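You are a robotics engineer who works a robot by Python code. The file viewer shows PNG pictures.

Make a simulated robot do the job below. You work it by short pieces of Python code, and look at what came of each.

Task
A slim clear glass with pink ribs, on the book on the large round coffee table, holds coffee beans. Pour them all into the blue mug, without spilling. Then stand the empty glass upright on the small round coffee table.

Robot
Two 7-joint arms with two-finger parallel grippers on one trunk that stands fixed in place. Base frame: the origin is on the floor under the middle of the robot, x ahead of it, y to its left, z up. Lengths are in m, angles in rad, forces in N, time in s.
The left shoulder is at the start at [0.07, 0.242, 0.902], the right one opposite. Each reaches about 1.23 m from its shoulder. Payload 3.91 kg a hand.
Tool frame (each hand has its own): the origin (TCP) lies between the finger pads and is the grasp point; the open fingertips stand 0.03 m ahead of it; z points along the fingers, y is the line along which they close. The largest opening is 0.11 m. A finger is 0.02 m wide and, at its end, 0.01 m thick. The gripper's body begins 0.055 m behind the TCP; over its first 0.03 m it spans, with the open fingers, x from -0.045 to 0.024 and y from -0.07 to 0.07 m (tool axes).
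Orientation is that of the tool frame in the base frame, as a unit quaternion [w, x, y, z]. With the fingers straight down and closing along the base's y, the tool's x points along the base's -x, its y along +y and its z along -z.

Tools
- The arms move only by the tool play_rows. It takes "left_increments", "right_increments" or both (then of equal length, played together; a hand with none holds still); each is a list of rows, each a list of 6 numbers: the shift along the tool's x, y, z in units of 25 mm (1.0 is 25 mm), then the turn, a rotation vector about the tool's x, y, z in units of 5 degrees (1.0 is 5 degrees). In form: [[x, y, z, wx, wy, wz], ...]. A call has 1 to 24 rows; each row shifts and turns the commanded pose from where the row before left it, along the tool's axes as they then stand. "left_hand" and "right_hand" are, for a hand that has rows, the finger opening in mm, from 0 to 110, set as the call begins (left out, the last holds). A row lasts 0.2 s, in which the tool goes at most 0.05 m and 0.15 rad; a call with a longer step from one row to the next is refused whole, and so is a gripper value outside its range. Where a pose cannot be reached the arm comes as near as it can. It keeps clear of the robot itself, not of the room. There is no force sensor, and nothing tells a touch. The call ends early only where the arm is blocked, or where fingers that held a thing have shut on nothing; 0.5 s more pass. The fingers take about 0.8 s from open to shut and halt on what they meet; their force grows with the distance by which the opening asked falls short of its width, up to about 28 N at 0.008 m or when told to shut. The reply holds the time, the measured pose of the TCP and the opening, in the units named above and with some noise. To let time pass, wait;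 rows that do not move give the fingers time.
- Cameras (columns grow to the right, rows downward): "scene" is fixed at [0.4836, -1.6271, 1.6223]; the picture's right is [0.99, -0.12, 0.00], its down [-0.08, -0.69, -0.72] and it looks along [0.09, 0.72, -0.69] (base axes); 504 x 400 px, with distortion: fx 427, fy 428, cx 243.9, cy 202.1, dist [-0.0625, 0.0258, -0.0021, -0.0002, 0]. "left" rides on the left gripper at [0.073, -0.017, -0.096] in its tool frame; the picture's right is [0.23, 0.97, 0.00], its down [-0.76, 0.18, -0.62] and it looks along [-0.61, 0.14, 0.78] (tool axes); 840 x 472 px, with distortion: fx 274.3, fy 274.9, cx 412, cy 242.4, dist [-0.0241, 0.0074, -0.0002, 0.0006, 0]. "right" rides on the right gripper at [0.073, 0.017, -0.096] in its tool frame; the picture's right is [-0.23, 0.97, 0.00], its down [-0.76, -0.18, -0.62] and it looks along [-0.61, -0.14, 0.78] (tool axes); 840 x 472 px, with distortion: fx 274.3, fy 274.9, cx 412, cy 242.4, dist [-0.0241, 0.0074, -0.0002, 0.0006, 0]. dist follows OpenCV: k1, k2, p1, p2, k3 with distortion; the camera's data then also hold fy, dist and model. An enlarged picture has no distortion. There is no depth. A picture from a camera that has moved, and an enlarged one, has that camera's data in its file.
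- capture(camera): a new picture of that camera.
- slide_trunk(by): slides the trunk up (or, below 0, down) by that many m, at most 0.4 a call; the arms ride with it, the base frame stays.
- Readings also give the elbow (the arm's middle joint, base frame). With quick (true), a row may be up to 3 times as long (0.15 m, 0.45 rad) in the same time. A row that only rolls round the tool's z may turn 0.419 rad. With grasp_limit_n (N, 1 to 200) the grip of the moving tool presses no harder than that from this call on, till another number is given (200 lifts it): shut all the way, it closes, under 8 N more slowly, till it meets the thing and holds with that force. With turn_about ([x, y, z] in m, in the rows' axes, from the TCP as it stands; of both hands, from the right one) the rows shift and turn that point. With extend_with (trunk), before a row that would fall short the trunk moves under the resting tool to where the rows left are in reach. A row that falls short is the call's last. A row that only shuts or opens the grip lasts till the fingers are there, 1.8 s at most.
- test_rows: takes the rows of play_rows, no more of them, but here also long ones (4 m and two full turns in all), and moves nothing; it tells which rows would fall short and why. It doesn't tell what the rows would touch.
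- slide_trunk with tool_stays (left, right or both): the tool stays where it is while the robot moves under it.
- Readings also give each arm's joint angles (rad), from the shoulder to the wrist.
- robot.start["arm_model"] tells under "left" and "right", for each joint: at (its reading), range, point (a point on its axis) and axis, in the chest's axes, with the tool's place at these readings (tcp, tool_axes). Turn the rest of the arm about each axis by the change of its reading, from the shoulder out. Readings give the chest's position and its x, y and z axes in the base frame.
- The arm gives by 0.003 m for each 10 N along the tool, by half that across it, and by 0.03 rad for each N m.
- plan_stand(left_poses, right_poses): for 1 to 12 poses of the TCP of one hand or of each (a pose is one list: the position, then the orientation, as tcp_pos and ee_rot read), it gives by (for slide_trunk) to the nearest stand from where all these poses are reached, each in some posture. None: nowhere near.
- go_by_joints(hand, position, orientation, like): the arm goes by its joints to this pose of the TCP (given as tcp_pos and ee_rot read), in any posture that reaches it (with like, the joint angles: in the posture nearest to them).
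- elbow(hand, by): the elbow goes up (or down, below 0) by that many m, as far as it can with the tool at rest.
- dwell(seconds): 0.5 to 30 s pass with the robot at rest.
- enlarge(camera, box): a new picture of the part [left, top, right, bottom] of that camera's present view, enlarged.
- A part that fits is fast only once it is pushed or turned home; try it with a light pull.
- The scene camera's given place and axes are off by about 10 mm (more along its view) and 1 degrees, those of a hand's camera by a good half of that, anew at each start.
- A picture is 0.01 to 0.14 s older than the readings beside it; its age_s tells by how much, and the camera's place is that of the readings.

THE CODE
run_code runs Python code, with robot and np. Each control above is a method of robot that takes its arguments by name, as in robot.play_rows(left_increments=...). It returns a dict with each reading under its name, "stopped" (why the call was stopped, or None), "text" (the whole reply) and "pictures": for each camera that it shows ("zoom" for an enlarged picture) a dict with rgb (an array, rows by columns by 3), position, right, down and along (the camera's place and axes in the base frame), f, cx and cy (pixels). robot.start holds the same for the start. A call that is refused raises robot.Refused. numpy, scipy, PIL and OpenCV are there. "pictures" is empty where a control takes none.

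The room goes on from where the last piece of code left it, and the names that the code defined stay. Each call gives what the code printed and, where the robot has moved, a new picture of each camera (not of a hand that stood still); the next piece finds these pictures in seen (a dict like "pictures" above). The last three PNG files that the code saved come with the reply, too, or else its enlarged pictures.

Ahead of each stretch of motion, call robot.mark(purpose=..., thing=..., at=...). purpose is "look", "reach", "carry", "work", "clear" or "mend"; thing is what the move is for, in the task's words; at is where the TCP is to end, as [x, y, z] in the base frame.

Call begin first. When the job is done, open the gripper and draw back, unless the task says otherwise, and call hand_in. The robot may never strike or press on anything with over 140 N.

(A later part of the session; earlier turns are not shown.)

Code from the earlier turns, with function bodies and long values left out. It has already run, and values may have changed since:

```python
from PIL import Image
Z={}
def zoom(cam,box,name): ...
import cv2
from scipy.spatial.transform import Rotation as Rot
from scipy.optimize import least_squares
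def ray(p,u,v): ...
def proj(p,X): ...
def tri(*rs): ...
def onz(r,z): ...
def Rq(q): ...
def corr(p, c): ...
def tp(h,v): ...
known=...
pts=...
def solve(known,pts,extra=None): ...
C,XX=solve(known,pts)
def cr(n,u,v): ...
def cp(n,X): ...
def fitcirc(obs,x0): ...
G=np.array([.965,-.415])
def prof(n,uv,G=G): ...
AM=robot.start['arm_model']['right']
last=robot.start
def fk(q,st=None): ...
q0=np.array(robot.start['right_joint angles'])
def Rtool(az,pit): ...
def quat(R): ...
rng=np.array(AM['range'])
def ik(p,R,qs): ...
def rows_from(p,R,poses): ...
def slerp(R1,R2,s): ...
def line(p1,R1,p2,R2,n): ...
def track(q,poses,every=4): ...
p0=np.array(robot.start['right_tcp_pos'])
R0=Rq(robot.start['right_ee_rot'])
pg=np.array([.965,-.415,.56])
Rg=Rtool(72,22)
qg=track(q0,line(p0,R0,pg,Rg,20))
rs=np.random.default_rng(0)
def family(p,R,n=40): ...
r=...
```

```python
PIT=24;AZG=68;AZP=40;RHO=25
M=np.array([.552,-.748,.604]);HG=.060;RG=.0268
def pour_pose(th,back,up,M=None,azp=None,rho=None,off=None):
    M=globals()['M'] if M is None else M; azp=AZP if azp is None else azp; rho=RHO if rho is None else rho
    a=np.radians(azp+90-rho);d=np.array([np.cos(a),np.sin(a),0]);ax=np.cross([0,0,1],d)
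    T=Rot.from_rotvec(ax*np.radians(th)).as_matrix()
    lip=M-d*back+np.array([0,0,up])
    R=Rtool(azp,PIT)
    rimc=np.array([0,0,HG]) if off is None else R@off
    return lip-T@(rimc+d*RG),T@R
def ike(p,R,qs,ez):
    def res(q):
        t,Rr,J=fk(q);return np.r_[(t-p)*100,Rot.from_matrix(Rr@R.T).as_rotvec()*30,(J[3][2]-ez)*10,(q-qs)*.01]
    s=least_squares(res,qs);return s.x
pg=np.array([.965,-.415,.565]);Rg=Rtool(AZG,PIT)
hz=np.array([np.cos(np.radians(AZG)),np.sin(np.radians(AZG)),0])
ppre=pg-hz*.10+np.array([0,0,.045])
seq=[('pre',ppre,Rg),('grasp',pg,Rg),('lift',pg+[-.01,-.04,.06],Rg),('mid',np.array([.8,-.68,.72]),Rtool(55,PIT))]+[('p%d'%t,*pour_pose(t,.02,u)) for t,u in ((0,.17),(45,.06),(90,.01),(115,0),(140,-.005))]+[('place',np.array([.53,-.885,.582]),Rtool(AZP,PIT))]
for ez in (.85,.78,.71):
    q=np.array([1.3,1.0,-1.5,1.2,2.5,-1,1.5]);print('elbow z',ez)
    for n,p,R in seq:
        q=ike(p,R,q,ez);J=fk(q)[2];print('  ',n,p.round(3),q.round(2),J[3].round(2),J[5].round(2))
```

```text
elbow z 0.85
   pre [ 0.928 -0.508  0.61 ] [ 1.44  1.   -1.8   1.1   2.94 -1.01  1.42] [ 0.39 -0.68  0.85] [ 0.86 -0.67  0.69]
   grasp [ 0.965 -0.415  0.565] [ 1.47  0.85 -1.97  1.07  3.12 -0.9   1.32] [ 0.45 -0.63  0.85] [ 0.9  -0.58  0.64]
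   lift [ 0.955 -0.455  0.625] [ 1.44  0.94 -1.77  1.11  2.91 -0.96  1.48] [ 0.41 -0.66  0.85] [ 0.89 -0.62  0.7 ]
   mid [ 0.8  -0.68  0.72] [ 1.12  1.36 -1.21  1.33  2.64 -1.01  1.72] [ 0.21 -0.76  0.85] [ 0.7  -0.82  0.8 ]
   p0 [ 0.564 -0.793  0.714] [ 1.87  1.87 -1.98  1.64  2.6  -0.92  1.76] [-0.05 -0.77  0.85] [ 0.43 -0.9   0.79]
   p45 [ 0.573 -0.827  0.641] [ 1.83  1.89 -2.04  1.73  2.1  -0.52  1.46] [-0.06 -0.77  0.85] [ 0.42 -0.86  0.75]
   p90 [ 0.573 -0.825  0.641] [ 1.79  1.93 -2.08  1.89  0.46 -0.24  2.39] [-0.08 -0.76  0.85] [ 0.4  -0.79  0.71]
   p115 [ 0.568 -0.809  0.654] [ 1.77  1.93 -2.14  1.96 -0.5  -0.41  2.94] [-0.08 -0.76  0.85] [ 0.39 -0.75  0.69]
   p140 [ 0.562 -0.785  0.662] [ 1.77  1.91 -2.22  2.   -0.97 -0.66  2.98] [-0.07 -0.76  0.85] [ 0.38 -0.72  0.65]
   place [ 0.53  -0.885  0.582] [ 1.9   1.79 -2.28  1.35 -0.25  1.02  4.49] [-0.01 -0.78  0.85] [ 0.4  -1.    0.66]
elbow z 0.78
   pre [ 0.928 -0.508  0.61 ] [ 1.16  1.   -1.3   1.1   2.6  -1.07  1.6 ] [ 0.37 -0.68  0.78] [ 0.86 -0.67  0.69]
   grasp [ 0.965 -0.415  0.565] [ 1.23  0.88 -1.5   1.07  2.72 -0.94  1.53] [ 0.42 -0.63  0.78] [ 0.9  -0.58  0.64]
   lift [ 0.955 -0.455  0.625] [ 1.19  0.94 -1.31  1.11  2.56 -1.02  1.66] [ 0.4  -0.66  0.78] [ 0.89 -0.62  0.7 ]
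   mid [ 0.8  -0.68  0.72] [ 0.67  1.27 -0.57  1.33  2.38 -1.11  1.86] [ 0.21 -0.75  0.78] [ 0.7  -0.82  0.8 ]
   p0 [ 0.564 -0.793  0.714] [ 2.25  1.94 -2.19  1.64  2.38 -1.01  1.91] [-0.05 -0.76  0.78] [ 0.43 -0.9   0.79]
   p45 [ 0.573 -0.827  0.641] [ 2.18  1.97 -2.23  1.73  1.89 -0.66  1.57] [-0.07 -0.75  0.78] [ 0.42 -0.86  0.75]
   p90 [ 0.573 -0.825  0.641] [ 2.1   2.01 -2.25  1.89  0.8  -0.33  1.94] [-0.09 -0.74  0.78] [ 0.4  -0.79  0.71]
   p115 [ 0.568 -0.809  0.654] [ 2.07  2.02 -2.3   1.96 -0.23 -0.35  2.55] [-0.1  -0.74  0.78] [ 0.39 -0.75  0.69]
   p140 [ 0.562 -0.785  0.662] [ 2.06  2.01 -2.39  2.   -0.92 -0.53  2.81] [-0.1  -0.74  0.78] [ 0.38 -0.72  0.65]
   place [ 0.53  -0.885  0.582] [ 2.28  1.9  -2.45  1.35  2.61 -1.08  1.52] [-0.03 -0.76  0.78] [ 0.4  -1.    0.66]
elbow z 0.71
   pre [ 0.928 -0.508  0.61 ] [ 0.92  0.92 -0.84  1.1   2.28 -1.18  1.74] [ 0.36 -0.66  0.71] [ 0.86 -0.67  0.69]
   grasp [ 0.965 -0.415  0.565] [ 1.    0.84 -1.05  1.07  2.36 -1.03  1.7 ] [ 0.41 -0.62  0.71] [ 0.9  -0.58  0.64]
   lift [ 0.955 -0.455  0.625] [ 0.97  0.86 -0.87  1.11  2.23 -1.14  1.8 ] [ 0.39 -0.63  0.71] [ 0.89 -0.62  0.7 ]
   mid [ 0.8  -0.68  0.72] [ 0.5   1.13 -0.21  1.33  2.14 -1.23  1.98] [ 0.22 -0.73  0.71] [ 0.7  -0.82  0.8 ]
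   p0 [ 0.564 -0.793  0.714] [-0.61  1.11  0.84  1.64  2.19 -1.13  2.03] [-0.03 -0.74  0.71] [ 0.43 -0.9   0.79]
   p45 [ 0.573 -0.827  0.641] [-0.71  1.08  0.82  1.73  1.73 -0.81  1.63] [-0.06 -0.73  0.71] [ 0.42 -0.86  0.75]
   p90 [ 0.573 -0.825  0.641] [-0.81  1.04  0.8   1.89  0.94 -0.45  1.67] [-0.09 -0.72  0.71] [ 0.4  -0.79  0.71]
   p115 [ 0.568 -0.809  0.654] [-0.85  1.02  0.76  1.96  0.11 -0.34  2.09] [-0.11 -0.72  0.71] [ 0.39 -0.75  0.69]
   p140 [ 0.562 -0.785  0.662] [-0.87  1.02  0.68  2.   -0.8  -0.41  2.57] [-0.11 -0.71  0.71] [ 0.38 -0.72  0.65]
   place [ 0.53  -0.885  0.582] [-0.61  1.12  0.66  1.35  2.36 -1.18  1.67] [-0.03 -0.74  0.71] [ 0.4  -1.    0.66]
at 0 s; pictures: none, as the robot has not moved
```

```python
PIT=24;AZG=70;AZP=55;RHO=25
Rg=Rtool(AZG,PIT);ppre=pg-Rg[:,2]*.125
qpre=ike(ppre,Rg,np.array([1.1,1,-1.2,1.1,2.5,-1.07,1.6]),.77);print(ppre,qpre.round(3))
handpts=np.array([[x,y,z] for x,y,z in [(0,-.065,.03),(0,.065,.03),(-.045,-.07,-.055),(-.045,.07,-.055),(.024,-.07,-.055),(.024,.07,-.055),(.1,.02,-.1),(0,0,-.19)]])
for s in np.linspace(0,1,11):
    t,R,J=fk(q0+(qpre-q0)*s);W=handpts@R.T+t
    print(round(s,1),t.round(3),'elbow',J[3].round(2),'minz',W[:,2].min().round(3),'diff',np.linalg.norm(W[:,:2]-[.826,-.387],axis=1).min().round(3),'glass',np.linalg.norm(W[:,:2]-G,axis=1).min().round(3))
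print('handle',tri(cr('s_mug',358,153),cr('r_mug',466,404)))
seq=[('p%d'%t,*pour_pose(t,.02,u)) for t,u in ((0,.17),(45,.06),(90,.01),(115,0),(140,-.005))]+[('place',np.array([.53,-.885,.582]),Rtool(AZP,PIT))]
for ez,q in ((.8,[2.2,1.9,-2.2,1.6,2.4,-1,1.9]),(.72,[-.6,1.1,.8,1.6,2.2,-1.1,2])):
    q=np.array(q);print('elbow z',ez)
    for n,p,R in seq:
        q=ike(p,R,q,ez);J=fk(q)[2];print('  ',n,p.round(3),q.round(2),J[3].round(2),J[5].round(2))
```

```text
[ 0.92594363 -0.52230649  0.61584208] [ 1.12   0.981 -1.212  1.056  2.541 -1.155  1.601]
0.0 [ 0.505 -0.629  0.929] elbow [ 0.08 -0.78  0.9 ] minz 0.899 diff 0.325 glass 0.439
0.1 [ 0.522 -0.655  0.888] elbow [ 0.07 -0.78  0.87] minz 0.846 diff 0.331 glass 0.431
0.2 [ 0.544 -0.672  0.842] elbow [ 0.08 -0.78  0.83] minz 0.791 diff 0.337 glass 0.425
0.3 [ 0.574 -0.678  0.794] elbow [ 0.09 -0.77  0.8 ] minz 0.737 diff 0.315 glass 0.408
0.4 [ 0.612 -0.673  0.747] elbow [ 0.11 -0.76  0.77] minz 0.689 diff 0.287 glass 0.369
0.5 [ 0.657 -0.656  0.703] elbow [ 0.14 -0.75  0.74] minz 0.649 diff 0.253 glass 0.322
0.6 [ 0.708 -0.631  0.666] elbow [ 0.18 -0.74  0.72] minz 0.619 diff 0.217 glass 0.267
0.7 [ 0.762 -0.599  0.637] elbow [ 0.23 -0.73  0.72] minz 0.598 diff 0.186 glass 0.21
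0.8 [ 0.817 -0.567  0.618] elbow [ 0.28 -0.71  0.72] minz 0.582 diff 0.159 glass 0.155
0.9 [ 0.872 -0.539  0.61 ] elbow [ 0.33 -0.69  0.74] minz 0.582 diff 0.111 glass 0.115
1.0 [ 0.926 -0.522  0.616] elbow [ 0.37 -0.67  0.77] minz 0.597 diff 0.1 glass 0.108
handle (array([ 0.6143, -0.7428,  0.5842]), [0.0004, 0.0004])
elbow z 0.8
   p0 [ 0.575 -0.789  0.714] [ 2.35  1.84 -2.32  1.51  2.51 -1.25  1.72] [ 0.   -0.77  0.8 ] [ 0.48 -0.93  0.79]
   p45 [ 0.593 -0.818  0.641] [ 2.21  1.88 -2.29  1.61  2.2  -0.82  1.19] [-0.03 -0.77  0.8 ] [ 0.46 -0.89  0.75]
   p90 [ 0.592 -0.817  0.641] [ 2.07  1.95 -2.24  1.79  1.86 -0.28  0.84] [-0.07 -0.75  0.8 ] [ 0.42 -0.83  0.71]
   p115 [ 0.584 -0.803  0.654] [ 2.02  1.98 -2.26  1.87  2.11  0.04  0.21] [-0.09 -0.75  0.8 ] [ 0.4  -0.79  0.69]
   p140 [ 0.571 -0.781  0.662] [ 1.99  1.98 -2.33  1.91  1.57  0.36  0.35] [-0.1  -0.75  0.8 ] [ 0.38 -0.77  0.65]
   place [ 0.53  -0.885  0.582] [ 2.42  1.8  -2.64  1.21  2.68 -1.35  1.36] [ 0.02 -0.77  0.8 ] [ 0.43 -1.03  0.66]
elbow z 0.72
   p0 [ 0.575 -0.789  0.714] [-0.45  1.17  0.68  1.51  2.29 -1.37  1.86] [ 0.01 -0.75  0.72] [ 0.48 -0.93  0.79]
   p45 [ 0.593 -0.818  0.641] [-0.6   1.14  0.72  1.61  1.97 -0.97  1.3 ] [-0.02 -0.74  0.72] [ 0.46 -0.89  0.75]
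   p90 [ 0.592 -0.817  0.641] [-0.78  1.08  0.78  1.79  1.65 -0.45  0.93] [-0.07 -0.73  0.72] [ 0.42 -0.83  0.71]
   p115 [ 0.584 -0.803  0.654] [-0.85  1.05  0.77  1.87  1.37 -0.14  0.82] [-0.1  -0.72  0.72] [ 0.4  -0.79  0.69]
   p140 [ 0.571 -0.781  0.662] [-0.89  1.04  0.72  1.91  1.4   0.18  0.41] [-0.11 -0.72  0.72] [ 0.38 -0.77  0.65]
   place [ 0.53  -0.885  0.582] [-0.45  1.19  0.5   1.21  2.4  -1.45  1.52] [ 0.02 -0.75  0.72] [ 0.43 -1.03  0.66]
at 0 s; pictures: none, as the robot has not moved
```

```python
robot.mark(purpose='reach',thing='slim clear glass with pink ribs',at=[float(v) for v in pg])
last=robot.go_by_joints(hand='right',position=[float(v) for v in ppre],orientation=quat(Rg),like=[float(v) for v in qpre])
print(last['text'])
```

```text
time_s: 7.9
left_tcp_pos: [0.8844, -0.0607, 0.8989]
left_ee_rot: [0.0, 0.0, 1.0, 0.0]
left_finger_gap: 0.11
left_joint angles: [1.503, 0.188, -1.066, 1.281, 1.342, -2.011, 1.023]
left_elbow: [0.6069, 0.3134, 0.8796]
right_tcp_pos: [0.9258, -0.521, 0.616]
right_ee_rot: [-0.313, 0.686, 0.481, 0.447]
right_finger_gap: 0.11
right_joint angles: [1.08, 0.993, -1.145, 1.098, 2.499, -1.147, 1.623]
right_elbow: [0.364, -0.6763, 0.7619]
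trunk travel left (down, up): [-0.347, 0.593]
chest position: [0.0098, -0.0039, 0.9094]
chest axes: [[0.9999, 0.0001, -0.0109], [0.0, 1.0, 0.0042], [0.0109, -0.0042, 0.9999]]
at 8 s; pictures: scene, right
```

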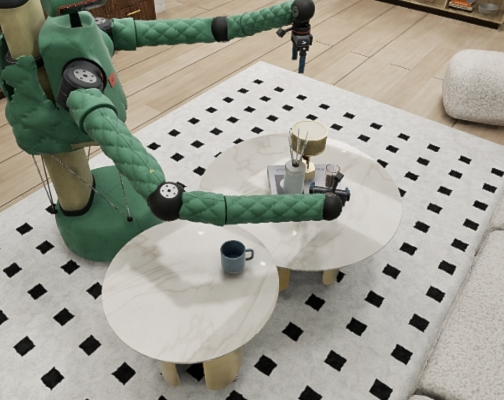

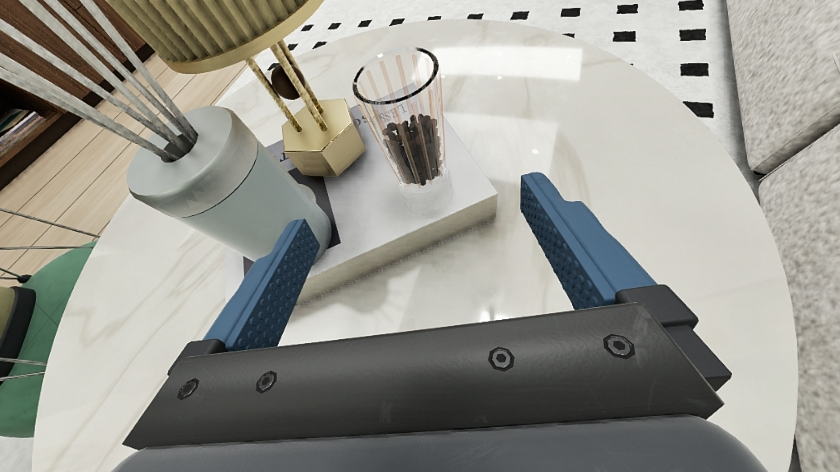

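```python
Z['r_1']=seen['right'];st1=last
zoom('right',[300,30,520,235],'r_g1')
def circ(c,r,n=48,R=np.eye(3)):
    a=np.linspace(0,2*np.pi,n,endpoint=False);return np.array(c)+np.c_[r*np.cos(a),r*np.sin(a),0*a]@R.T
def overlay(n,sets,fn,s=1):
    im=cv2.resize(np.ascontiguousarray(Z[n]['rgb']),None,fx=s,fy=s,interpolation=cv2.INTER_CUBIC)
    for X in sets:
        for u,v in cp(n,X): cv2.circle(im,(int(round((u+.5)*s-.5)),int(round((v+.5)*s-.5))),1,(0,255,0),-1)
    Image.fromarray(im).save(fn)
overlay('r_g1',[circ([.9645,-.4157,.6254],.0268),circ([.9645,-.4157,.5],.023),XX['bk1'],XX['bk1b']],'ov.png',2)
```

```text
r_g1 {'position': array([ 0.9222, -0.5838,  0.7205]), 'right': array([ 0.884 , -0.4185, -0.2083]), 'down': array([-0.4668, -0.7655, -0.4429]), 'along': array([ 0.0259,  0.4887, -0.872 ]), 'f': 626.7, 'cx': 425.0, 'cy': 491.2, 'age_s': 0.038, 'rgb': (475, 840, 3)}
at 8 s; pictures: r_g1.png, ov.png
```

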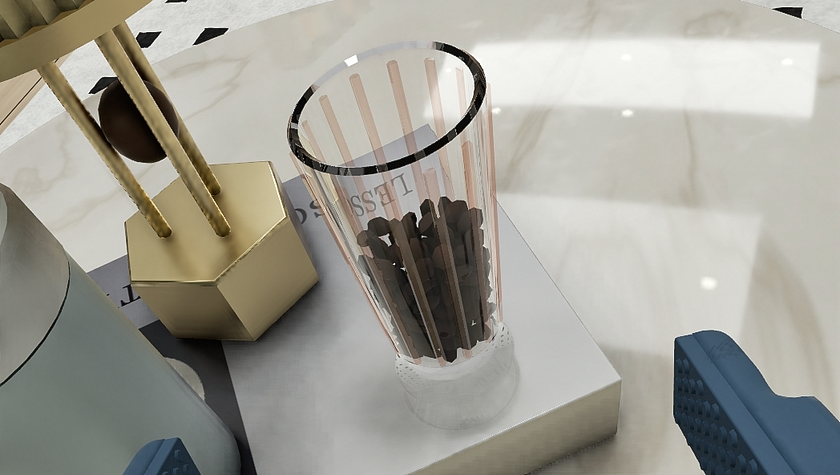

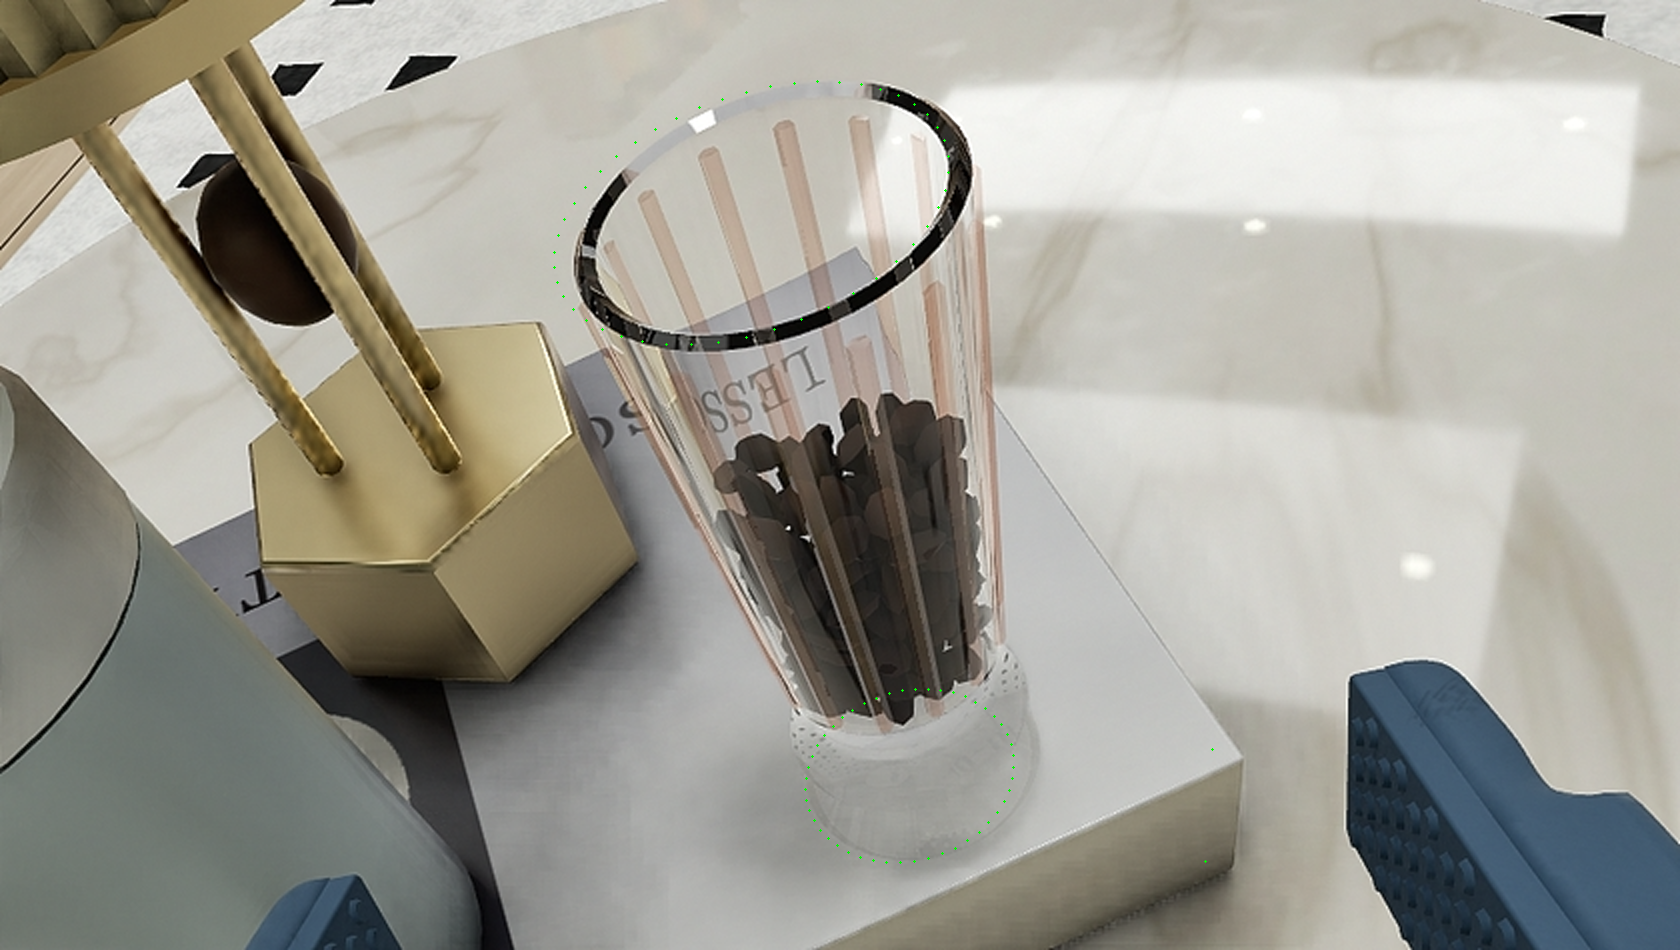

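```python
uv=cp('r_g1',np.array([.9645,-.4157,.6254]))[0]+[10.5,1]
pts['grim'].append(('r_g1',tuple(uv)));pts['bk1'].append(('r_g1',(621,379)));pts['bk1b'].append(('r_g1',(618,433)));pts['bk2'].append(('r_g1',(428,124)))
C,XX=solve(known,pts)
gobs=[('s_glass',p) for p in [(201,152),(295,158),(245,124),(251,184)]]+[('r_glass',p) for p in [(322,362),(375,393),(420,299),(460,357),(345,321)]]+[('r_g1',(p[0]/2,p[1]/2)) for p in [(575,270),(700,351),(850,315),(972,170),(850,82),(690,115),(610,188),(940,245)]]
print('glass',fitcirc(gobs,[.965,-.415,.62,.027]))
mobs=[('s_mug',p) for p in [(162,148),(316,148),(239,90),(239,208)]]+[('r_mug',p) for p in [(253,235),(360,127),(502,265),(395,375)]]
print('mug',fitcirc(mobs,[.55,-.75,.6,.04]))
tobs=[('s_small',p) for p in [(38,208),(250,28),(446,180),(230,363),(100,88),(400,80),(90,316),(400,290)]]+[('r_0',(p[0]/2,p[1]/2)) for p in [(981,20),(966,140),(832,352),(660,404),(450,328),(260,125),(750,394)]]
print('table',fitcirc(tobs,[.4,-.85,.5,.3]))
def cur(): return np.array(last['right_tcp_pos']),Rq(last['right_ee_rot'])
p1,R1=cur()
for azp,rho in ((70,25),(55,25),(40,25),(25,25),(55,40),(40,40),(25,40),(70,40),(10,25)):
    poses=[(pg,Rg),(pg+[0,-.02,.05],Rg)]+line(pg+[0,-.02,.05],Rg,np.array([.8,-.68,.72]),Rtool((70+azp)/2,PIT),3)+line(np.array([.8,-.68,.72]),Rtool((70+azp)/2,PIT),*pour_pose(0,.06,.17,azp=azp,rho=rho),3)
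    poses+=[pour_pose(t,.02,u,azp=azp,rho=rho) for t,u in ((25,.1),(45,.06),(70,.03),(90,.01),(105,0),(120,0),(140,-.005),(115,0),(90,.02),(45,.06))]+[(np.array([.55,-.89,.582]),Rtool(azp,PIT))]
    print(azp,rho,robot.test_rows(right_increments=rows_from(p1,R1,poses))['text'])
```

```text
cost 10.730949878260764 {'s': array([-0.0033, -0.0043, -0.0098,  0.0101,  0.0013, -0.0011]), 'r': array([ 0.0028, -0.004 ,  0.0023,  0.0027, -0.0093, -0.0068]), 'l': array([-0.0028,  0.0015, -0.0036, -0.0004, -0.0019,  0.0018])}
grim [ 0.9668 -0.4174  0.6241] [0.0016 0.0024 0.0021]
mrim [ 0.5514 -0.75    0.5994] [0.0015 0.0016 0.003 ]
bk1 [ 1.0244 -0.4488  0.4975] [0.0017 0.0019 0.0021]
bk1b [ 1.0253 -0.4483  0.4523] [0.0019 0.0021 0.0032]
bk2 [ 1.0359 -0.2354  0.4975] [0.0016 0.0025 0.002 ]
bk3 [ 0.7543 -0.2136  0.4977] [0.0017 0.003  0.0023]
glass (array([ 0.9662, -0.4179,  0.6248,  0.027 ]), np.float64(0.0021))
mug (array([ 0.5524, -0.7502,  0.6002,  0.0401]), np.float64(0.0005))
table (array([ 0.4121, -0.7857,  0.5117,  0.2817]), np.float64(0.0018))
70 25 every row is in reach
55 25 every row is in reach
40 25 every row is in reach
25 25 every row is in reach
55 40 every row is in reach
40 40 every row is in reach
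25 40 every row is in reach
70 40 every row is in reach
10 25 every row is in reach
at 8 s; pictures: scene
```

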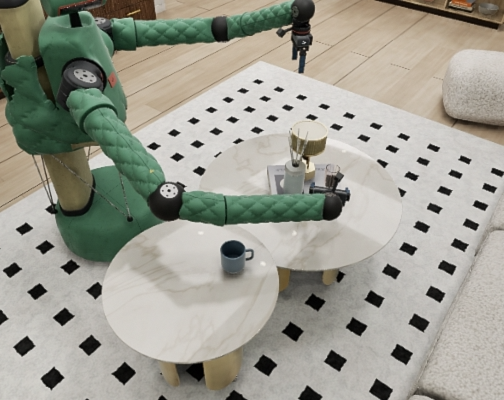

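```python
G=np.array([.9665,-.4175]);ZB=.4975;pg=np.array([*G,.564])
cmd=(ppre.copy(),Rg.copy())
def ease(n): 
    s=np.linspace(0,1,n+1)[1:];return s*s*(3-2*s)
def play(poses,**kw):
    global cmd,last
    last=robot.play_rows(right_increments=rows_from(*cmd,poses),**kw)
    cmd=poses[-1];p,R=cur()
    print('stopped',last['stopped'],'t',last['time_s'],'tcp',p,'err',(p-cmd[0]).round(4),Rot.from_matrix(R@cmd[1].T).as_rotvec().round(3),'gap',last['right_finger_gap'],'q',last['right_joint angles'],'elbow',last['right_elbow'],'chest',last['chest position'])
    return last
play([(ppre+(pg-ppre)*s,Rg) for s in ease(8)])
```

```text
stopped None t 10.0 tcp [ 0.9676 -0.4164  0.5648] err [0.0011 0.0011 0.0008] [ 0.002 -0.001  0.001] gap 0.11 q [1.061, 0.855, -1.164, 1.075, 2.45, -1.031, 1.637] elbow [0.4092, -0.6294, 0.7313] chest [0.0104, -0.003, 0.9108]
at 10 s; pictures: scene, right
```

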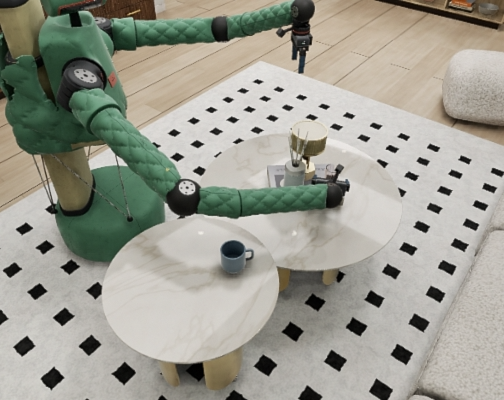

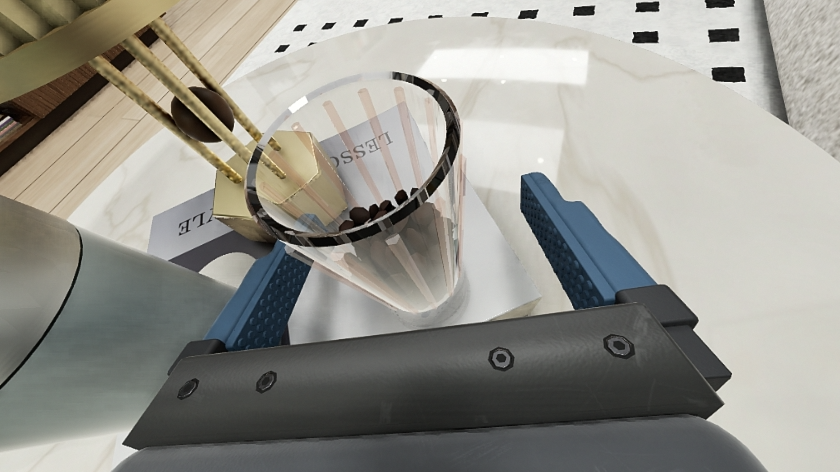

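```python
Z['r_2']=seen['right'];st2=last
overlay('r_2',[circ([*G,.6245],.027),circ([*G,ZB],.024),XX['bk1'],XX['bk2'],XX['bk3']],'ov.png',2)
```

```text
at 10 s; pictures: ov.png
```

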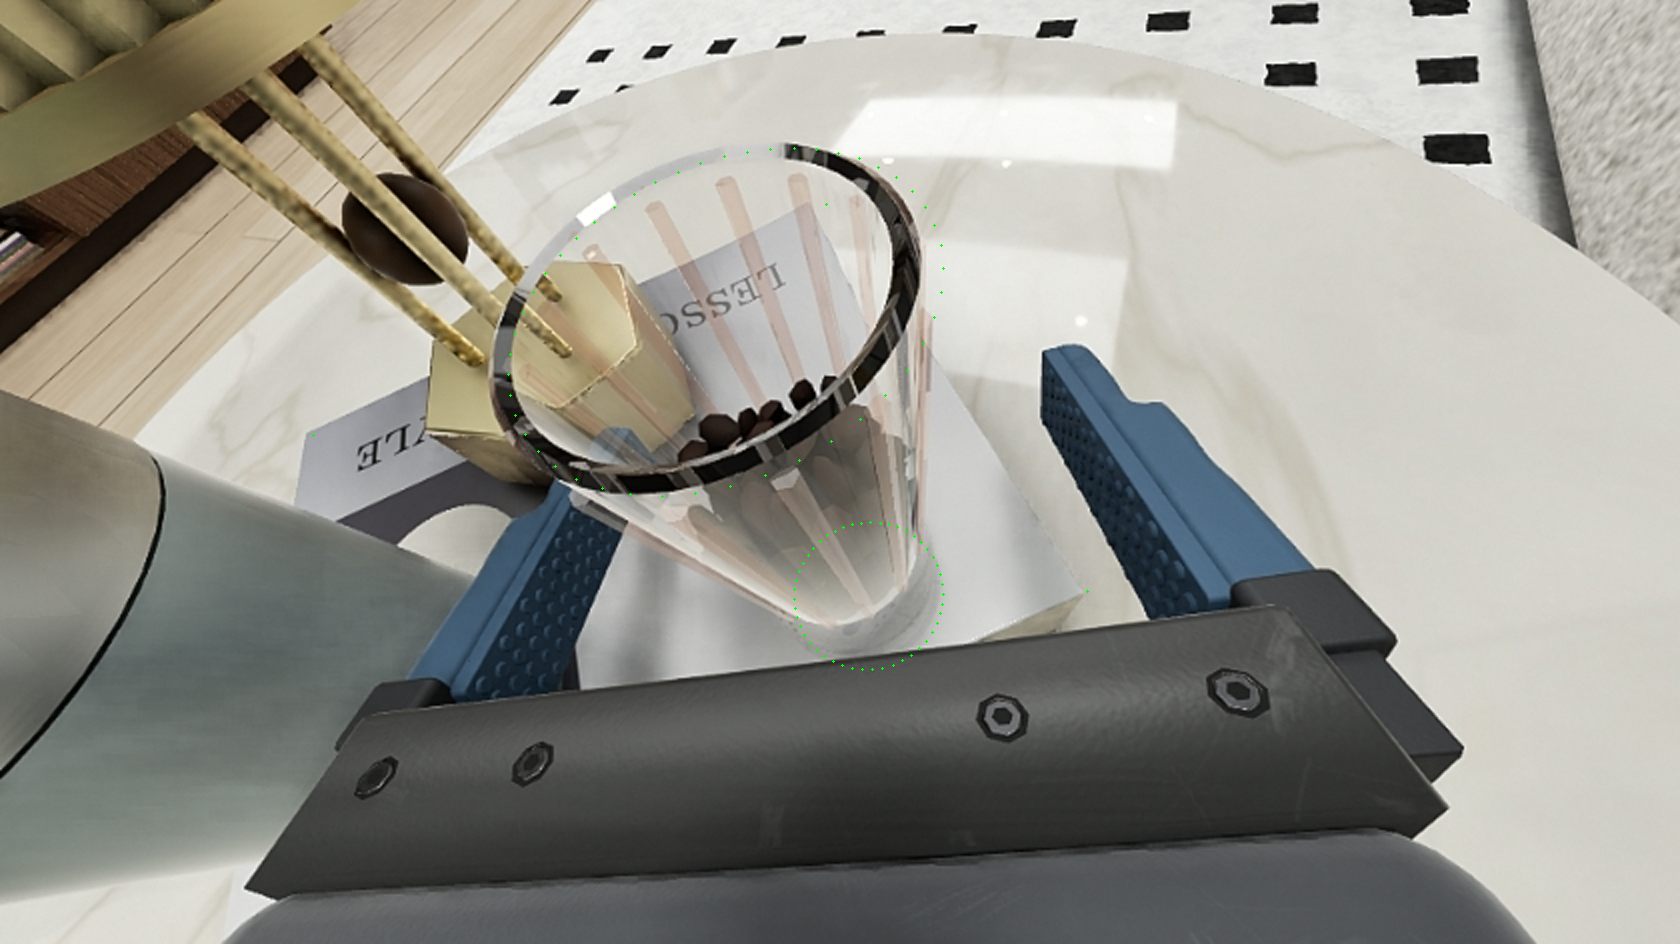

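```python
rim2=[(p[0]/2-.25,p[1]/2-.25) for p in [(489,380),(515,290),(578,215),(680,160),(785,143),(870,168),(921,255),(895,350),(820,430),(730,476),(640,493),(560,480),(510,440)]]
uv=cp('r_2',np.array([*G,.6245]))[0]+[-10.5,-4]
pts['grim'].append(('r_2',tuple(uv)));pts['bk1'].append(('r_2',(542,295.5)));pts['bk2'].append(('r_2',(404,100.5)));pts['bk3'].append(('r_2',(153,217.5)))
gobs+=[('r_2',p) for p in rim2]
C,XX=solve(known,pts)
g=fitcirc(gobs,[.965,-.415,.62,.027]);print('glass',g)
print('mug',fitcirc(mobs,[.55,-.75,.6,.04]));print('table',fitcirc(tobs,[.4,-.85,.5,.3]))
p,R=cur();print('rim in tool',R.T@(g[0][:3]-p), 'horizontal off',g[0][:2]-p[:2])
print(Z['r_2']['position'],R.T@(Z['r_2']['position']-p))
```

```text
cost 21.821098538119283 {'s': array([-0.0018, -0.0034, -0.0073,  0.0111,  0.0001, -0.0009]), 'r': array([ 0.003 , -0.004 ,  0.0023,  0.0019, -0.01  , -0.0071]), 'l': array([-0.0026,  0.0021, -0.0036,  0.0033, -0.0031,  0.0029])}
grim [ 0.9656 -0.4181  0.6256] [0.0012 0.002  0.0017]
mrim [ 0.5514 -0.7498  0.6005] [0.0014 0.0016 0.0029]
bk1 [ 1.0231 -0.4495  0.4995] [0.0012 0.0013 0.0016]
bk1b [ 1.024  -0.4492  0.4543] [0.0017 0.0019 0.0029]
bk2 [ 1.0327 -0.2355  0.4996] [0.0013 0.0022 0.0016]
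bk3 [ 0.7534 -0.2152  0.4998] [0.0013 0.002  0.0016]
glass (array([ 0.9654, -0.4179,  0.6255,  0.0269]), np.float64(0.0024))
mug (array([ 0.5524, -0.75  ,  0.6014,  0.04  ]), np.float64(0.0005))
table (array([ 0.4124, -0.7855,  0.5133,  0.2811]), np.float64(0.0018))
rim in tool [ 0.05464552 -0.00152116 -0.02651666] horizontal off [-0.0022 -0.0015]
[ 0.9621 -0.4761  0.6688] [ 0.07166731  0.01525769 -0.09508596]
at 10 s; pictures: none, as the robot has not moved
```

```python
play([cmd],right_hand=0,grasp_limit_n=22)
```

```text
stopped None t 12.3 tcp [ 0.9678 -0.4188  0.5634] err [ 0.0013 -0.0013 -0.0006] [0.003 0.003 0.004] gap 0.0446 q [1.059, 0.855, -1.162, 1.073, 2.45, -1.035, 1.637] elbow [0.4092, -0.6294, 0.7313] chest [0.0106, -0.003, 0.9108]
at 12 s; pictures: scene, right
```

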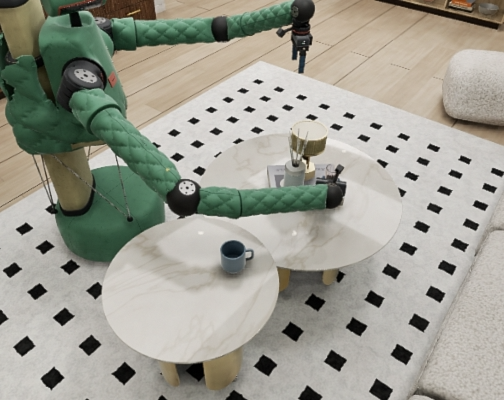

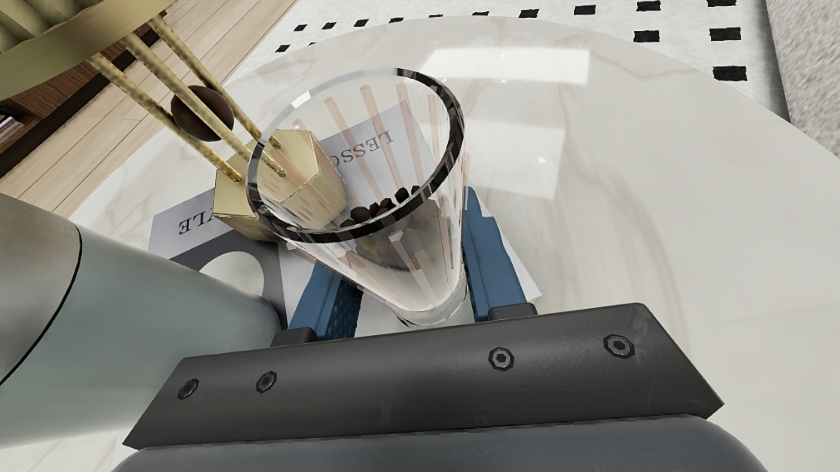

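```python
Z['r_3']=seen['right'];st3=last
M=np.array([.5524,-.750,.6014]);HG=.0615;ZT=.5133
from scipy.interpolate import CubicSpline
def carry_path(azp,rho,n=22):
    pe,Re=pour_pose(20,.055,.115,azp=azp,rho=rho)
    W=np.array([pg,pg+[-.001,-.004,.03],pg+[-.02,-.08,.085],[.85,-.64,.69],[.72,-.76,.69],pe])
    u=np.r_[0,np.cumsum(np.linalg.norm(np.diff(W,axis=0),axis=1))];cs=CubicSpline(u/u[-1],W)
    out=[]
    for s in ease(n):
        Ra=slerp(Rg,Rtool(azp,PIT),np.clip((s-.15)/.75,0,1));k=np.clip((s-.65)/.35,0,1)
        out.append((cs(s),slerp(np.eye(3),Re@Rtool(azp,PIT).T,k)@Ra))
    return out
qn=np.array(last['right_joint angles'])
for azp,rho in ((70,20),(70,30),(80,30),(50,30),(20,30)):
    print(azp,rho)
    q=track(qn,carry_path(azp,rho),6)
    q=track(q,[pour_pose(t,.016,np.interp(t,[20,45,90,115],[.115,.06,.01,0]),azp=azp,rho=rho) for t in np.arange(30,141,10)],3)
```

```text
70 20
5 [ 1.13  0.93 -1.15  1.08  2.46 -1.13  1.69] 0.0 elbow [ 0.39 -0.66  0.77] wrist [ 0.89 -0.64  0.72]
11 [ 1.08  1.2  -1.1   1.13  2.57 -1.32  1.6 ] 0.0 elbow [ 0.28 -0.73  0.81] wrist [ 0.77 -0.83  0.77]
17 [ 0.91  1.51 -1.12  1.26  2.71 -1.28  1.2 ] 0.0 elbow [ 0.14 -0.78  0.88] wrist [ 0.6  -0.94  0.77]
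21 [ 0.86  1.59 -1.16  1.3   2.79 -1.24  1.04] 0.0 elbow [ 0.1  -0.78  0.9 ] wrist [ 0.55 -0.96  0.76]
2 [ 1.11  1.69 -1.51  1.5   2.86 -0.85  0.51] 0.01 elbow [ 0.05 -0.78  0.92] wrist [ 0.49 -0.91  0.73]
5 [ 1.78  1.78 -2.09  1.61  2.86 -0.6   0.02] 0.01 elbow [-0.   -0.78  0.87] wrist [ 0.46 -0.88  0.71]
8 [ 2.24  1.97 -2.4   1.7   2.85 -0.49 -0.51] 0.0 elbow [-0.06 -0.75  0.77] wrist [ 0.43 -0.86  0.68]
11 [ 2.55  2.22 -2.47  1.74  2.73 -0.58 -0.98] 0.0 elbow [-0.08 -0.69  0.63] wrist [ 0.4  -0.84  0.64]
70 30
5 [ 1.13  0.94 -1.15  1.07  2.46 -1.14  1.69] 0.0 elbow [ 0.39 -0.66  0.77] wrist [ 0.89 -0.65  0.72]
11 [ 1.07  1.22 -1.1   1.13  2.58 -1.33  1.6 ] 0.0 elbow [ 0.27 -0.74  0.81] wrist [ 0.76 -0.83  0.77]
17 [ 0.91  1.53 -1.13  1.27  2.68 -1.29  1.22] 0.0 elbow [ 0.13 -0.78  0.88] wrist [ 0.59 -0.95  0.78]
21 [ 0.87  1.61 -1.17  1.31  2.73 -1.25  1.07] 0.0 elbow [ 0.09 -0.78  0.91] wrist [ 0.54 -0.97  0.77]
2 [ 0.88  1.73 -1.29  1.55  2.72 -0.78  0.65] 0.0 elbow [ 0.04 -0.78  0.94] wrist [ 0.49 -0.91  0.75]
5 [ 1.06  1.79 -1.5   1.69  2.82 -0.38  0.14] 0.0 elbow [ 0.   -0.78  0.95] wrist [ 0.45 -0.86  0.74]
8 [ 1.84  1.9  -2.13  1.82  2.83 -0.13 -0.44] 0.01 elbow [-0.06 -0.76  0.85] wrist [ 0.41 -0.82  0.7 ]
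11 [ 2.41  2.2  -2.42  1.89  2.58 -0.16 -0.88] 0.0 elbow [-0.11 -0.69  0.66] wrist [ 0.39 -0.78  0.66]
80 30
5 [ 1.13  0.93 -1.15  1.07  2.46 -1.14  1.68] 0.0 elbow [ 0.4  -0.65  0.77] wrist [ 0.89 -0.64  0.72]
11 [ 1.1   1.17 -1.1   1.06  2.56 -1.44  1.56] 0.0 elbow [ 0.3  -0.73  0.81] wrist [ 0.79 -0.83  0.77]
17 [ 0.96  1.45 -1.11  1.18  2.61 -1.48  1.17] 0.0 elbow [ 0.16 -0.77  0.86] wrist [ 0.63 -0.95  0.78]
21 [ 0.91  1.53 -1.14  1.23  2.65 -1.42  1.03] 0.0 elbow [ 0.12 -0.78  0.88] wrist [ 0.58 -0.97  0.77]
2 [ 0.88  1.68 -1.25  1.48  2.69 -0.95  0.58] 0.0 elbow [ 0.06 -0.78  0.93] wrist [ 0.51 -0.91  0.75]
5 [ 1.01  1.75 -1.44  1.63  2.86 -0.56  0.01] 0.0 elbow [ 0.02 -0.78  0.94] wrist [ 0.47 -0.88  0.74]
8 [ 1.89  1.88 -2.17  1.75  2.86 -0.34 -0.52] 0.0 elbow [-0.05 -0.77  0.84] wrist [ 0.43 -0.84  0.7 ]
11 [ 2.41  2.16 -2.43  1.82  2.76 -0.37 -1.03] 0.0 elbow [-0.09 -0.7   0.68] wrist [ 0.39 -0.81  0.66]
50 30
5 [ 1.13  0.95 -1.15  1.08  2.46 -1.12  1.69] 0.0 elbow [ 0.39 -0.66  0.77] wrist [ 0.89 -0.65  0.72]
11 [ 1.01  1.31 -1.09  1.26  2.62 -1.1   1.67] 0.0 elbow [ 0.23 -0.76  0.83] wrist [ 0.72 -0.83  0.77]
17 [ 0.87  1.68 -1.21  1.45  2.82 -0.91  1.3 ] 0.0 elbow [ 0.06 -0.78  0.93] wrist [ 0.52 -0.93  0.77]
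21 [ 0.92  1.75 -1.32  1.48  2.86 -0.89  1.16] 0.0 elbow [ 0.03 -0.78  0.95] wrist [ 0.46 -0.95  0.77]
2 [ 0.92  1.82 -1.38  1.69  2.67 -0.44  0.91] 0.0 elbow [-0.   -0.77  0.97] wrist [ 0.44 -0.87  0.75]
5 [ 0.8   1.86 -1.34  1.83  2.44  0.    0.74] 0.0 elbow [-0.01 -0.77  1.  ] wrist [ 0.42 -0.82  0.74]
8 [ 0.66  1.88 -1.3   1.94  2.38  0.48  0.4 ] 0.0 elbow [ 0.   -0.77  1.01] wrist [ 0.4  -0.77  0.7 ]
11 [ 0.63  1.84 -1.35  2.    2.19  0.89  0.08] 0.0 elbow [ 0.02 -0.77  1.  ] wrist [ 0.38 -0.73  0.66]
20 30
5 [ 1.12  0.96 -1.14  1.1   2.46 -1.11  1.7 ] 0.0 elbow [ 0.38 -0.67  0.77] wrist [ 0.88 -0.66  0.73]
11 [ 0.96  1.44 -1.11  1.43  2.65 -0.76  1.78] 0.0 elbow [ 0.17 -0.77  0.86] wrist [ 0.66 -0.82  0.77]
17 [ 0.93  1.85 -1.37  1.72  2.86 -0.34  1.53] 0.0 elbow [-0.01 -0.77  0.98] wrist [ 0.43 -0.87  0.77]
21 [ 1.    1.93 -1.47  1.77  2.86 -0.33  1.43] 0.0 elbow [-0.06 -0.76  0.99] wrist [ 0.38 -0.88  0.77]
2 [ 0.36  1.99 -1.08  1.92  2.74  0.15  1.3 ] 0.0 elbow [ 0.02 -0.75  1.09] wrist [ 0.39 -0.8   0.75]
5 [-0.13  2.12 -0.82  2.01  2.86  0.62  1.01] 0.0 elbow [ 0.13 -0.72  1.16] wrist [ 0.4  -0.74  0.74]
8 [-0.35  2.16 -0.71  2.07  2.86  1.08  0.69] 2.08 elbow [ 0.2  -0.7   1.16] wrist [ 0.4 -0.7  0.7]
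11 [ 0.81  1.75 -1.43  2.1   2.72  1.33 -0.35] 0.0 elbow [ 0.03 -0.78  0.95] wrist [ 0.42 -0.64  0.66]
at 12 s; pictures: none, as the robot has not moved
```

```python
AZP=70;RHO=30
path=carry_path(AZP,RHO,24)
rw=np.array(rows_from(*cmd,path));print(np.linalg.norm(rw[:,:3],axis=1).max()*.025,np.linalg.norm(rw[:,3:],axis=1).max()*5)
print(np.array([p for p,R in path]).round(3).tolist())
t=robot.test_rows(right_increments=rw.tolist())['text'];print(t)
if t.startswith('every row'):
    robot.mark(purpose='carry',thing='glass of coffee beans, to the blue mug',at=[float(v) for v in path[-1][0]])
    play(path)
```

```text
0.03765397064094354 3.2655423280423266
[[0.966, -0.417, 0.567], [0.966, -0.417, 0.577], [0.966, -0.42, 0.59], [0.964, -0.428, 0.606], [0.961, -0.444, 0.621], [0.956, -0.467, 0.636], [0.947, -0.496, 0.648], [0.935, -0.526, 0.66], [0.918, -0.555, 0.67], [0.898, -0.584, 0.678], [0.875, -0.612, 0.685], [0.85, -0.64, 0.69], [0.824, -0.667, 0.693], [0.798, -0.693, 0.694], [0.771, -0.717, 0.694], [0.745, -0.74, 0.693], [0.72, -0.76, 0.69], [0.696, -0.778, 0.686], [0.674, -0.793, 0.682], [0.655, -0.806, 0.678], [0.639, -0.815, 0.674], [0.628, -0.822, 0.671], [0.62, -0.826, 0.669], [0.617, -0.828, 0.668]]
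every row is in reach
stopped None t 17.4 tcp [ 0.6162 -0.8281  0.6684] err [-0.0013 -0.0006  0.0006] [ 0.002  0.003 -0.001] gap 0.0441 q [0.815, 1.627, -1.122, 1.332, 2.74, -1.23, 1.072] elbow [0.0848, -0.7828, 0.9102] chest [0.0067, -0.006, 0.909]
at 17 s; pictures: scene, right
```

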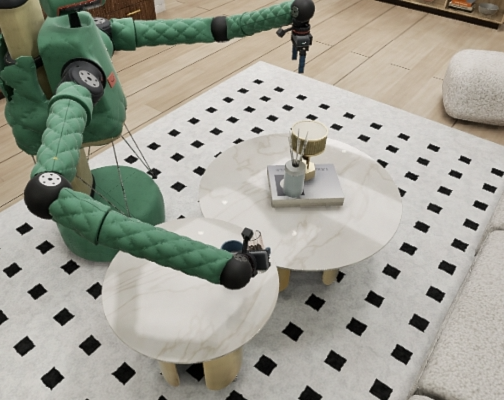

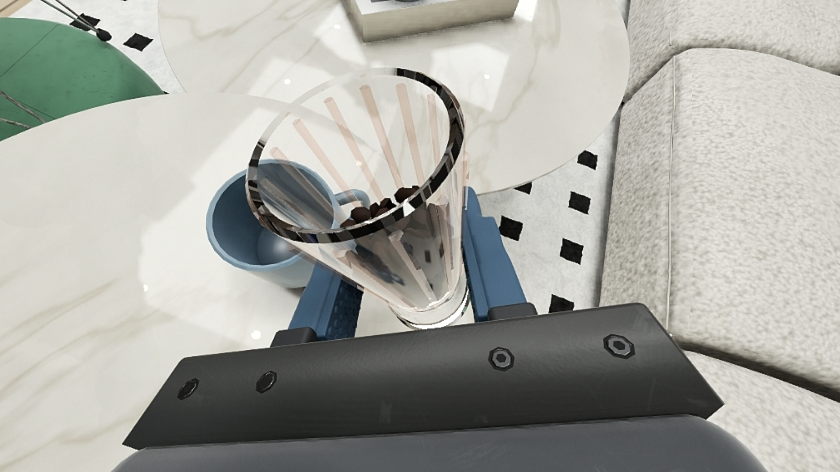

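```python
Z['r_4']=seen['right'];st4=last
zoom('right',[180,140,400,300],'r_m4')
overlay('r_m4',[circ(M,.04),circ([M[0],M[1],ZT],.033)],'ov.png',2)
```

```text
r_m4 {'position': array([ 0.5887, -0.8588,  0.7818]), 'right': array([ 0.8948, -0.4339,  0.1053]), 'down': array([-0.3833, -0.8675, -0.3171]), 'along': array([ 0.2289,  0.2434, -0.9426]), 'f': 802.3, 'cx': 782.8, 'cy': 303.6, 'age_s': 0.021, 'rgb': (475, 840, 3)}
at 18 s; pictures: r_m4.png, ov.png
```

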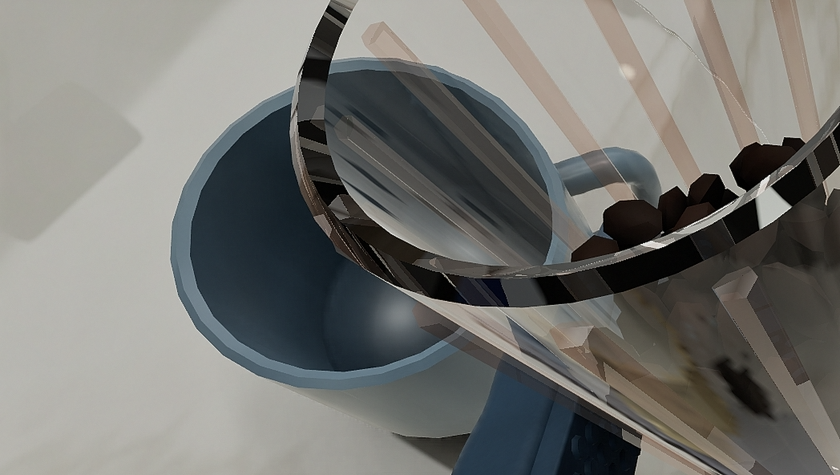

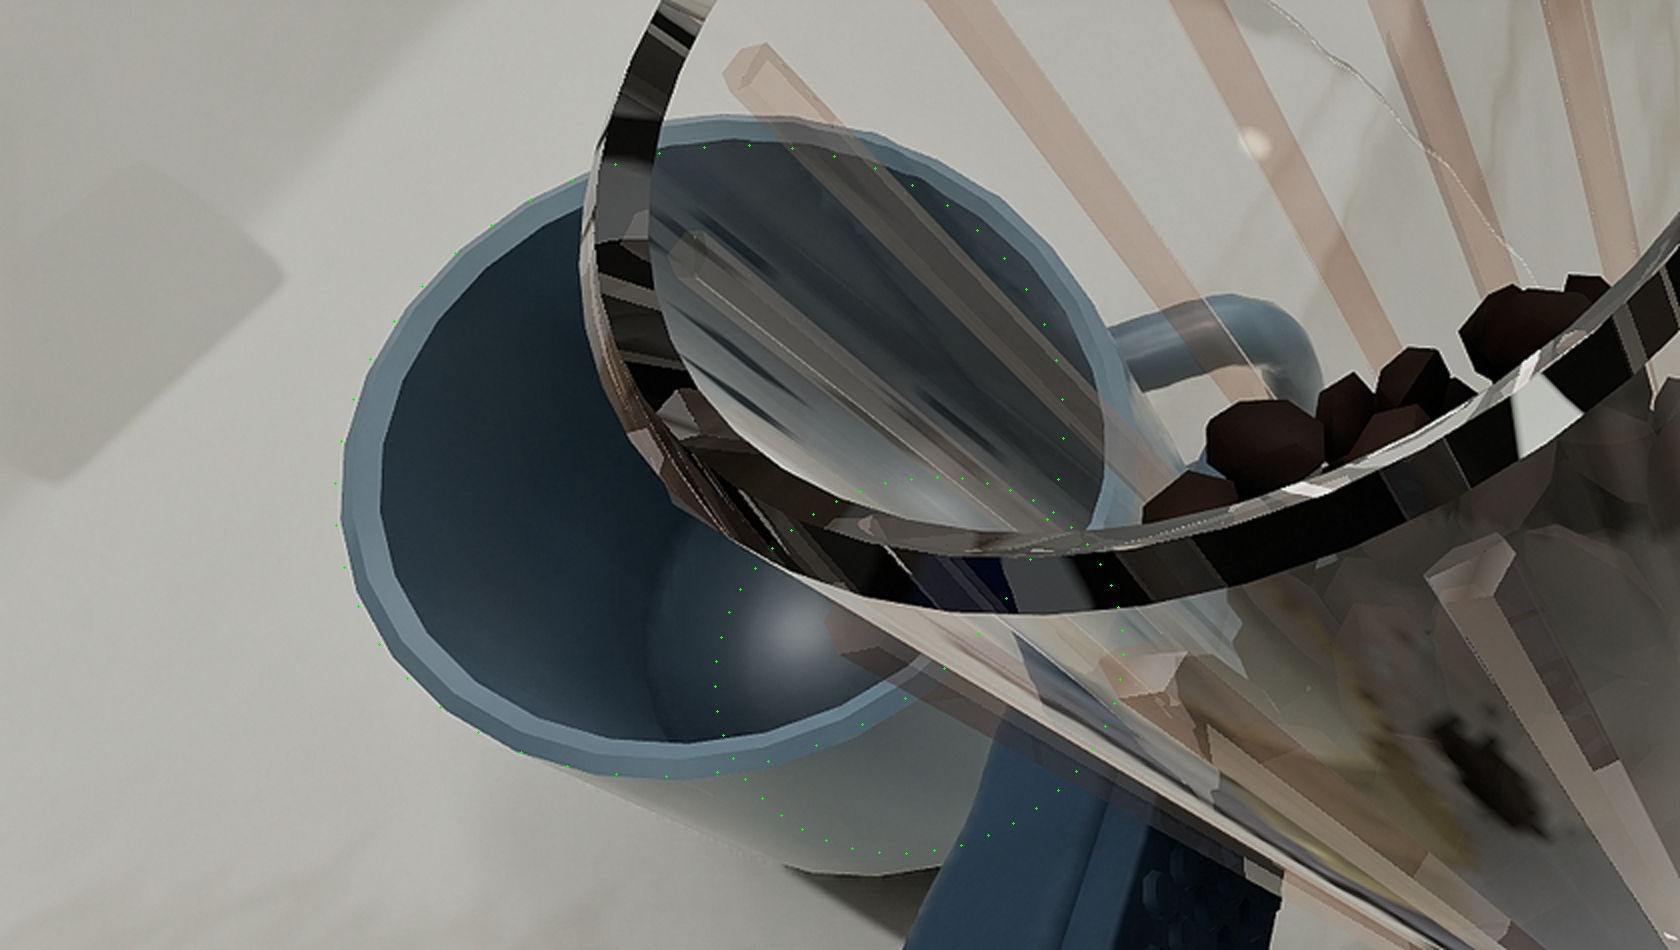

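```python
m4=[('r_m4',(p[0]/2,p[1]/2)) for p in [(585,177),(515,207),(452,256),(400,318),(362,385),(343,455),(341,525),(357,592),(390,653),(443,709),(510,749),(598,774),(690,779),(785,762),(880,720)]]
print(fitcirc(mobs+m4,[.55,-.75,.6,.04]))
Rt0=Rtool(0,PIT)
gl=np.vstack([circ([0,0,HG-s],np.interp(s,[0,.01,.06,.095,.105,.126],[.027,.0275,.0245,.022,.025,.024]),36) for s in np.linspace(0,.126,64)])@Rt0
def box(a,b,h=.004):
    g=np.meshgrid(*[np.linspace(a[i],b[i],max(2,int(abs(b[i]-a[i])/h)+1)) for i in range(3)]);return np.c_[g[0].ravel(),g[1].ravel(),g[2].ravel()]
def fingers(w): return np.vstack([box([-.011,s*w,0.01],[.011,s*(w+.011),.03]) for s in(1,-1)]+[box([-.012,s*w,-.055],[.012,s*(w+.019),.01]) for s in(1,-1)])
fing=fingers(.022);body=box([-.045,-.07,-.14],[.024,.07,-.055],.008);camb=box([.06,-.003,-.13],[.105,.04,-.085],.008)
wr=box([-.05,-.05,-.24],[.05,.05,-.14],.02)
def dmug(W):
    r=np.linalg.norm(W[:,:2]-M[:2],axis=1);dr=np.maximum(0,np.abs(r-.038)-.002);dz=np.maximum(0,W[:,2]-M[2])
    d=np.hypot(dr,dz)
    q=np.maximum(0,np.abs(W-[M[0]+.055,M[1]+.006,.56])-[.016,.009,.03])
    return min(d.min(),np.linalg.norm(q,axis=1).min())
TH=[20,30,45,60,70,80,90,100,110,120,130,140]
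BK=[.055,.044,.030,.021,.018,.017,.017,.017,.017,.017,.017,.017]
UP=[.115,.093,.060,.033,.021,.013,.008,.005,.002,-.001,-.004,-.005]
from scipy.interpolate import PchipInterpolator as PI
fb,fu=PI(TH,BK),PI(TH,UP)
def pp_(t): return pour_pose(t,float(fb(t)),float(fu(t)))
for t in range(20,141,10):
    p,R=pp_(t);print(t,p.round(3),[round(dmug(X@R.T+p),4) for X in (gl,fing,body,camb)],'over table',[round((X@R.T+p)[:,2].min()-ZT,3) for X in (gl,body,wr)])
print(robot.test_rows(right_increments=rows_from(*cmd,[pp_(t) for t in range(25,141,5)]))['text'])
```

```text
(array([ 0.5526, -0.7501,  0.6011,  0.0401]), np.float64(0.0006))
20 [ 0.617 -0.828  0.668] [np.float64(0.0554), np.float64(0.0446), np.float64(0.0923), np.float64(0.1713)] over table [np.float64(0.086), np.float64(0.128), np.float64(0.176)]
30 [ 0.615 -0.825  0.655] [np.float64(0.0535), np.float64(0.0351), np.float64(0.0787), np.float64(0.1504)] over table [np.float64(0.073), np.float64(0.112), np.float64(0.166)]
40 [ 0.613 -0.822  0.642] [np.float64(0.0429), np.float64(0.0247), np.float64(0.0618), np.float64(0.1288)] over table [np.float64(0.064), np.float64(0.097), np.float64(0.157)]
50 [ 0.611 -0.82   0.633] [np.float64(0.031), np.float64(0.019), np.float64(0.0465), np.float64(0.109)] over table [np.float64(0.059), np.float64(0.087), np.float64(0.15)]
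60 [ 0.609 -0.817  0.627] [np.float64(0.0197), np.float64(0.021), np.float64(0.038), np.float64(0.0918)] over table [np.float64(0.061), np.float64(0.081), np.float64(0.146)]
70 [ 0.607 -0.815  0.627] [np.float64(0.0126), np.float64(0.0238), np.float64(0.0345), np.float64(0.0788)] over table [np.float64(0.069), np.float64(0.082), np.float64(0.146)]
80 [ 0.605 -0.813  0.63 ] [np.float64(0.009), np.float64(0.0262), np.float64(0.0324), np.float64(0.0671)] over table [np.float64(0.082), np.float64(0.085), np.float64(0.145)]
90 [ 0.603 -0.81   0.636] [np.float64(0.0078), np.float64(0.0277), np.float64(0.0314), np.float64(0.0539)] over table [np.float64(0.095), np.float64(0.083), np.float64(0.133)]
100 [ 0.599 -0.806  0.643] [np.float64(0.008), np.float64(0.0289), np.float64(0.0306), np.float64(0.043)] over table [np.float64(0.093), np.float64(0.083), np.float64(0.123)]
110 [ 0.595 -0.8    0.65 ] [np.float64(0.0081), np.float64(0.0296), np.float64(0.0295), np.float64(0.0335)] over table [np.float64(0.09), np.float64(0.083), np.float64(0.111)]
120 [ 0.589 -0.794  0.654] [np.float64(0.0083), np.float64(0.0298), np.float64(0.0279), np.float64(0.0267)] over table [np.float64(0.087), np.float64(0.084), np.float64(0.099)]
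130 [ 0.583 -0.786  0.657] [np.float64(0.0089), np.float64(0.0296), np.float64(0.0254), np.float64(0.023)] over table [np.float64(0.084), np.float64(0.085), np.float64(0.086)]
140 [ 0.576 -0.778  0.661] [np.float64(0.011), np.float64(0.0306), np.float64(0.024), np.float64(0.0224)] over table [np.float64(0.083), np.float64(0.086), np.float64(0.074)]
every row is in reach
at 18 s; pictures: scene
```

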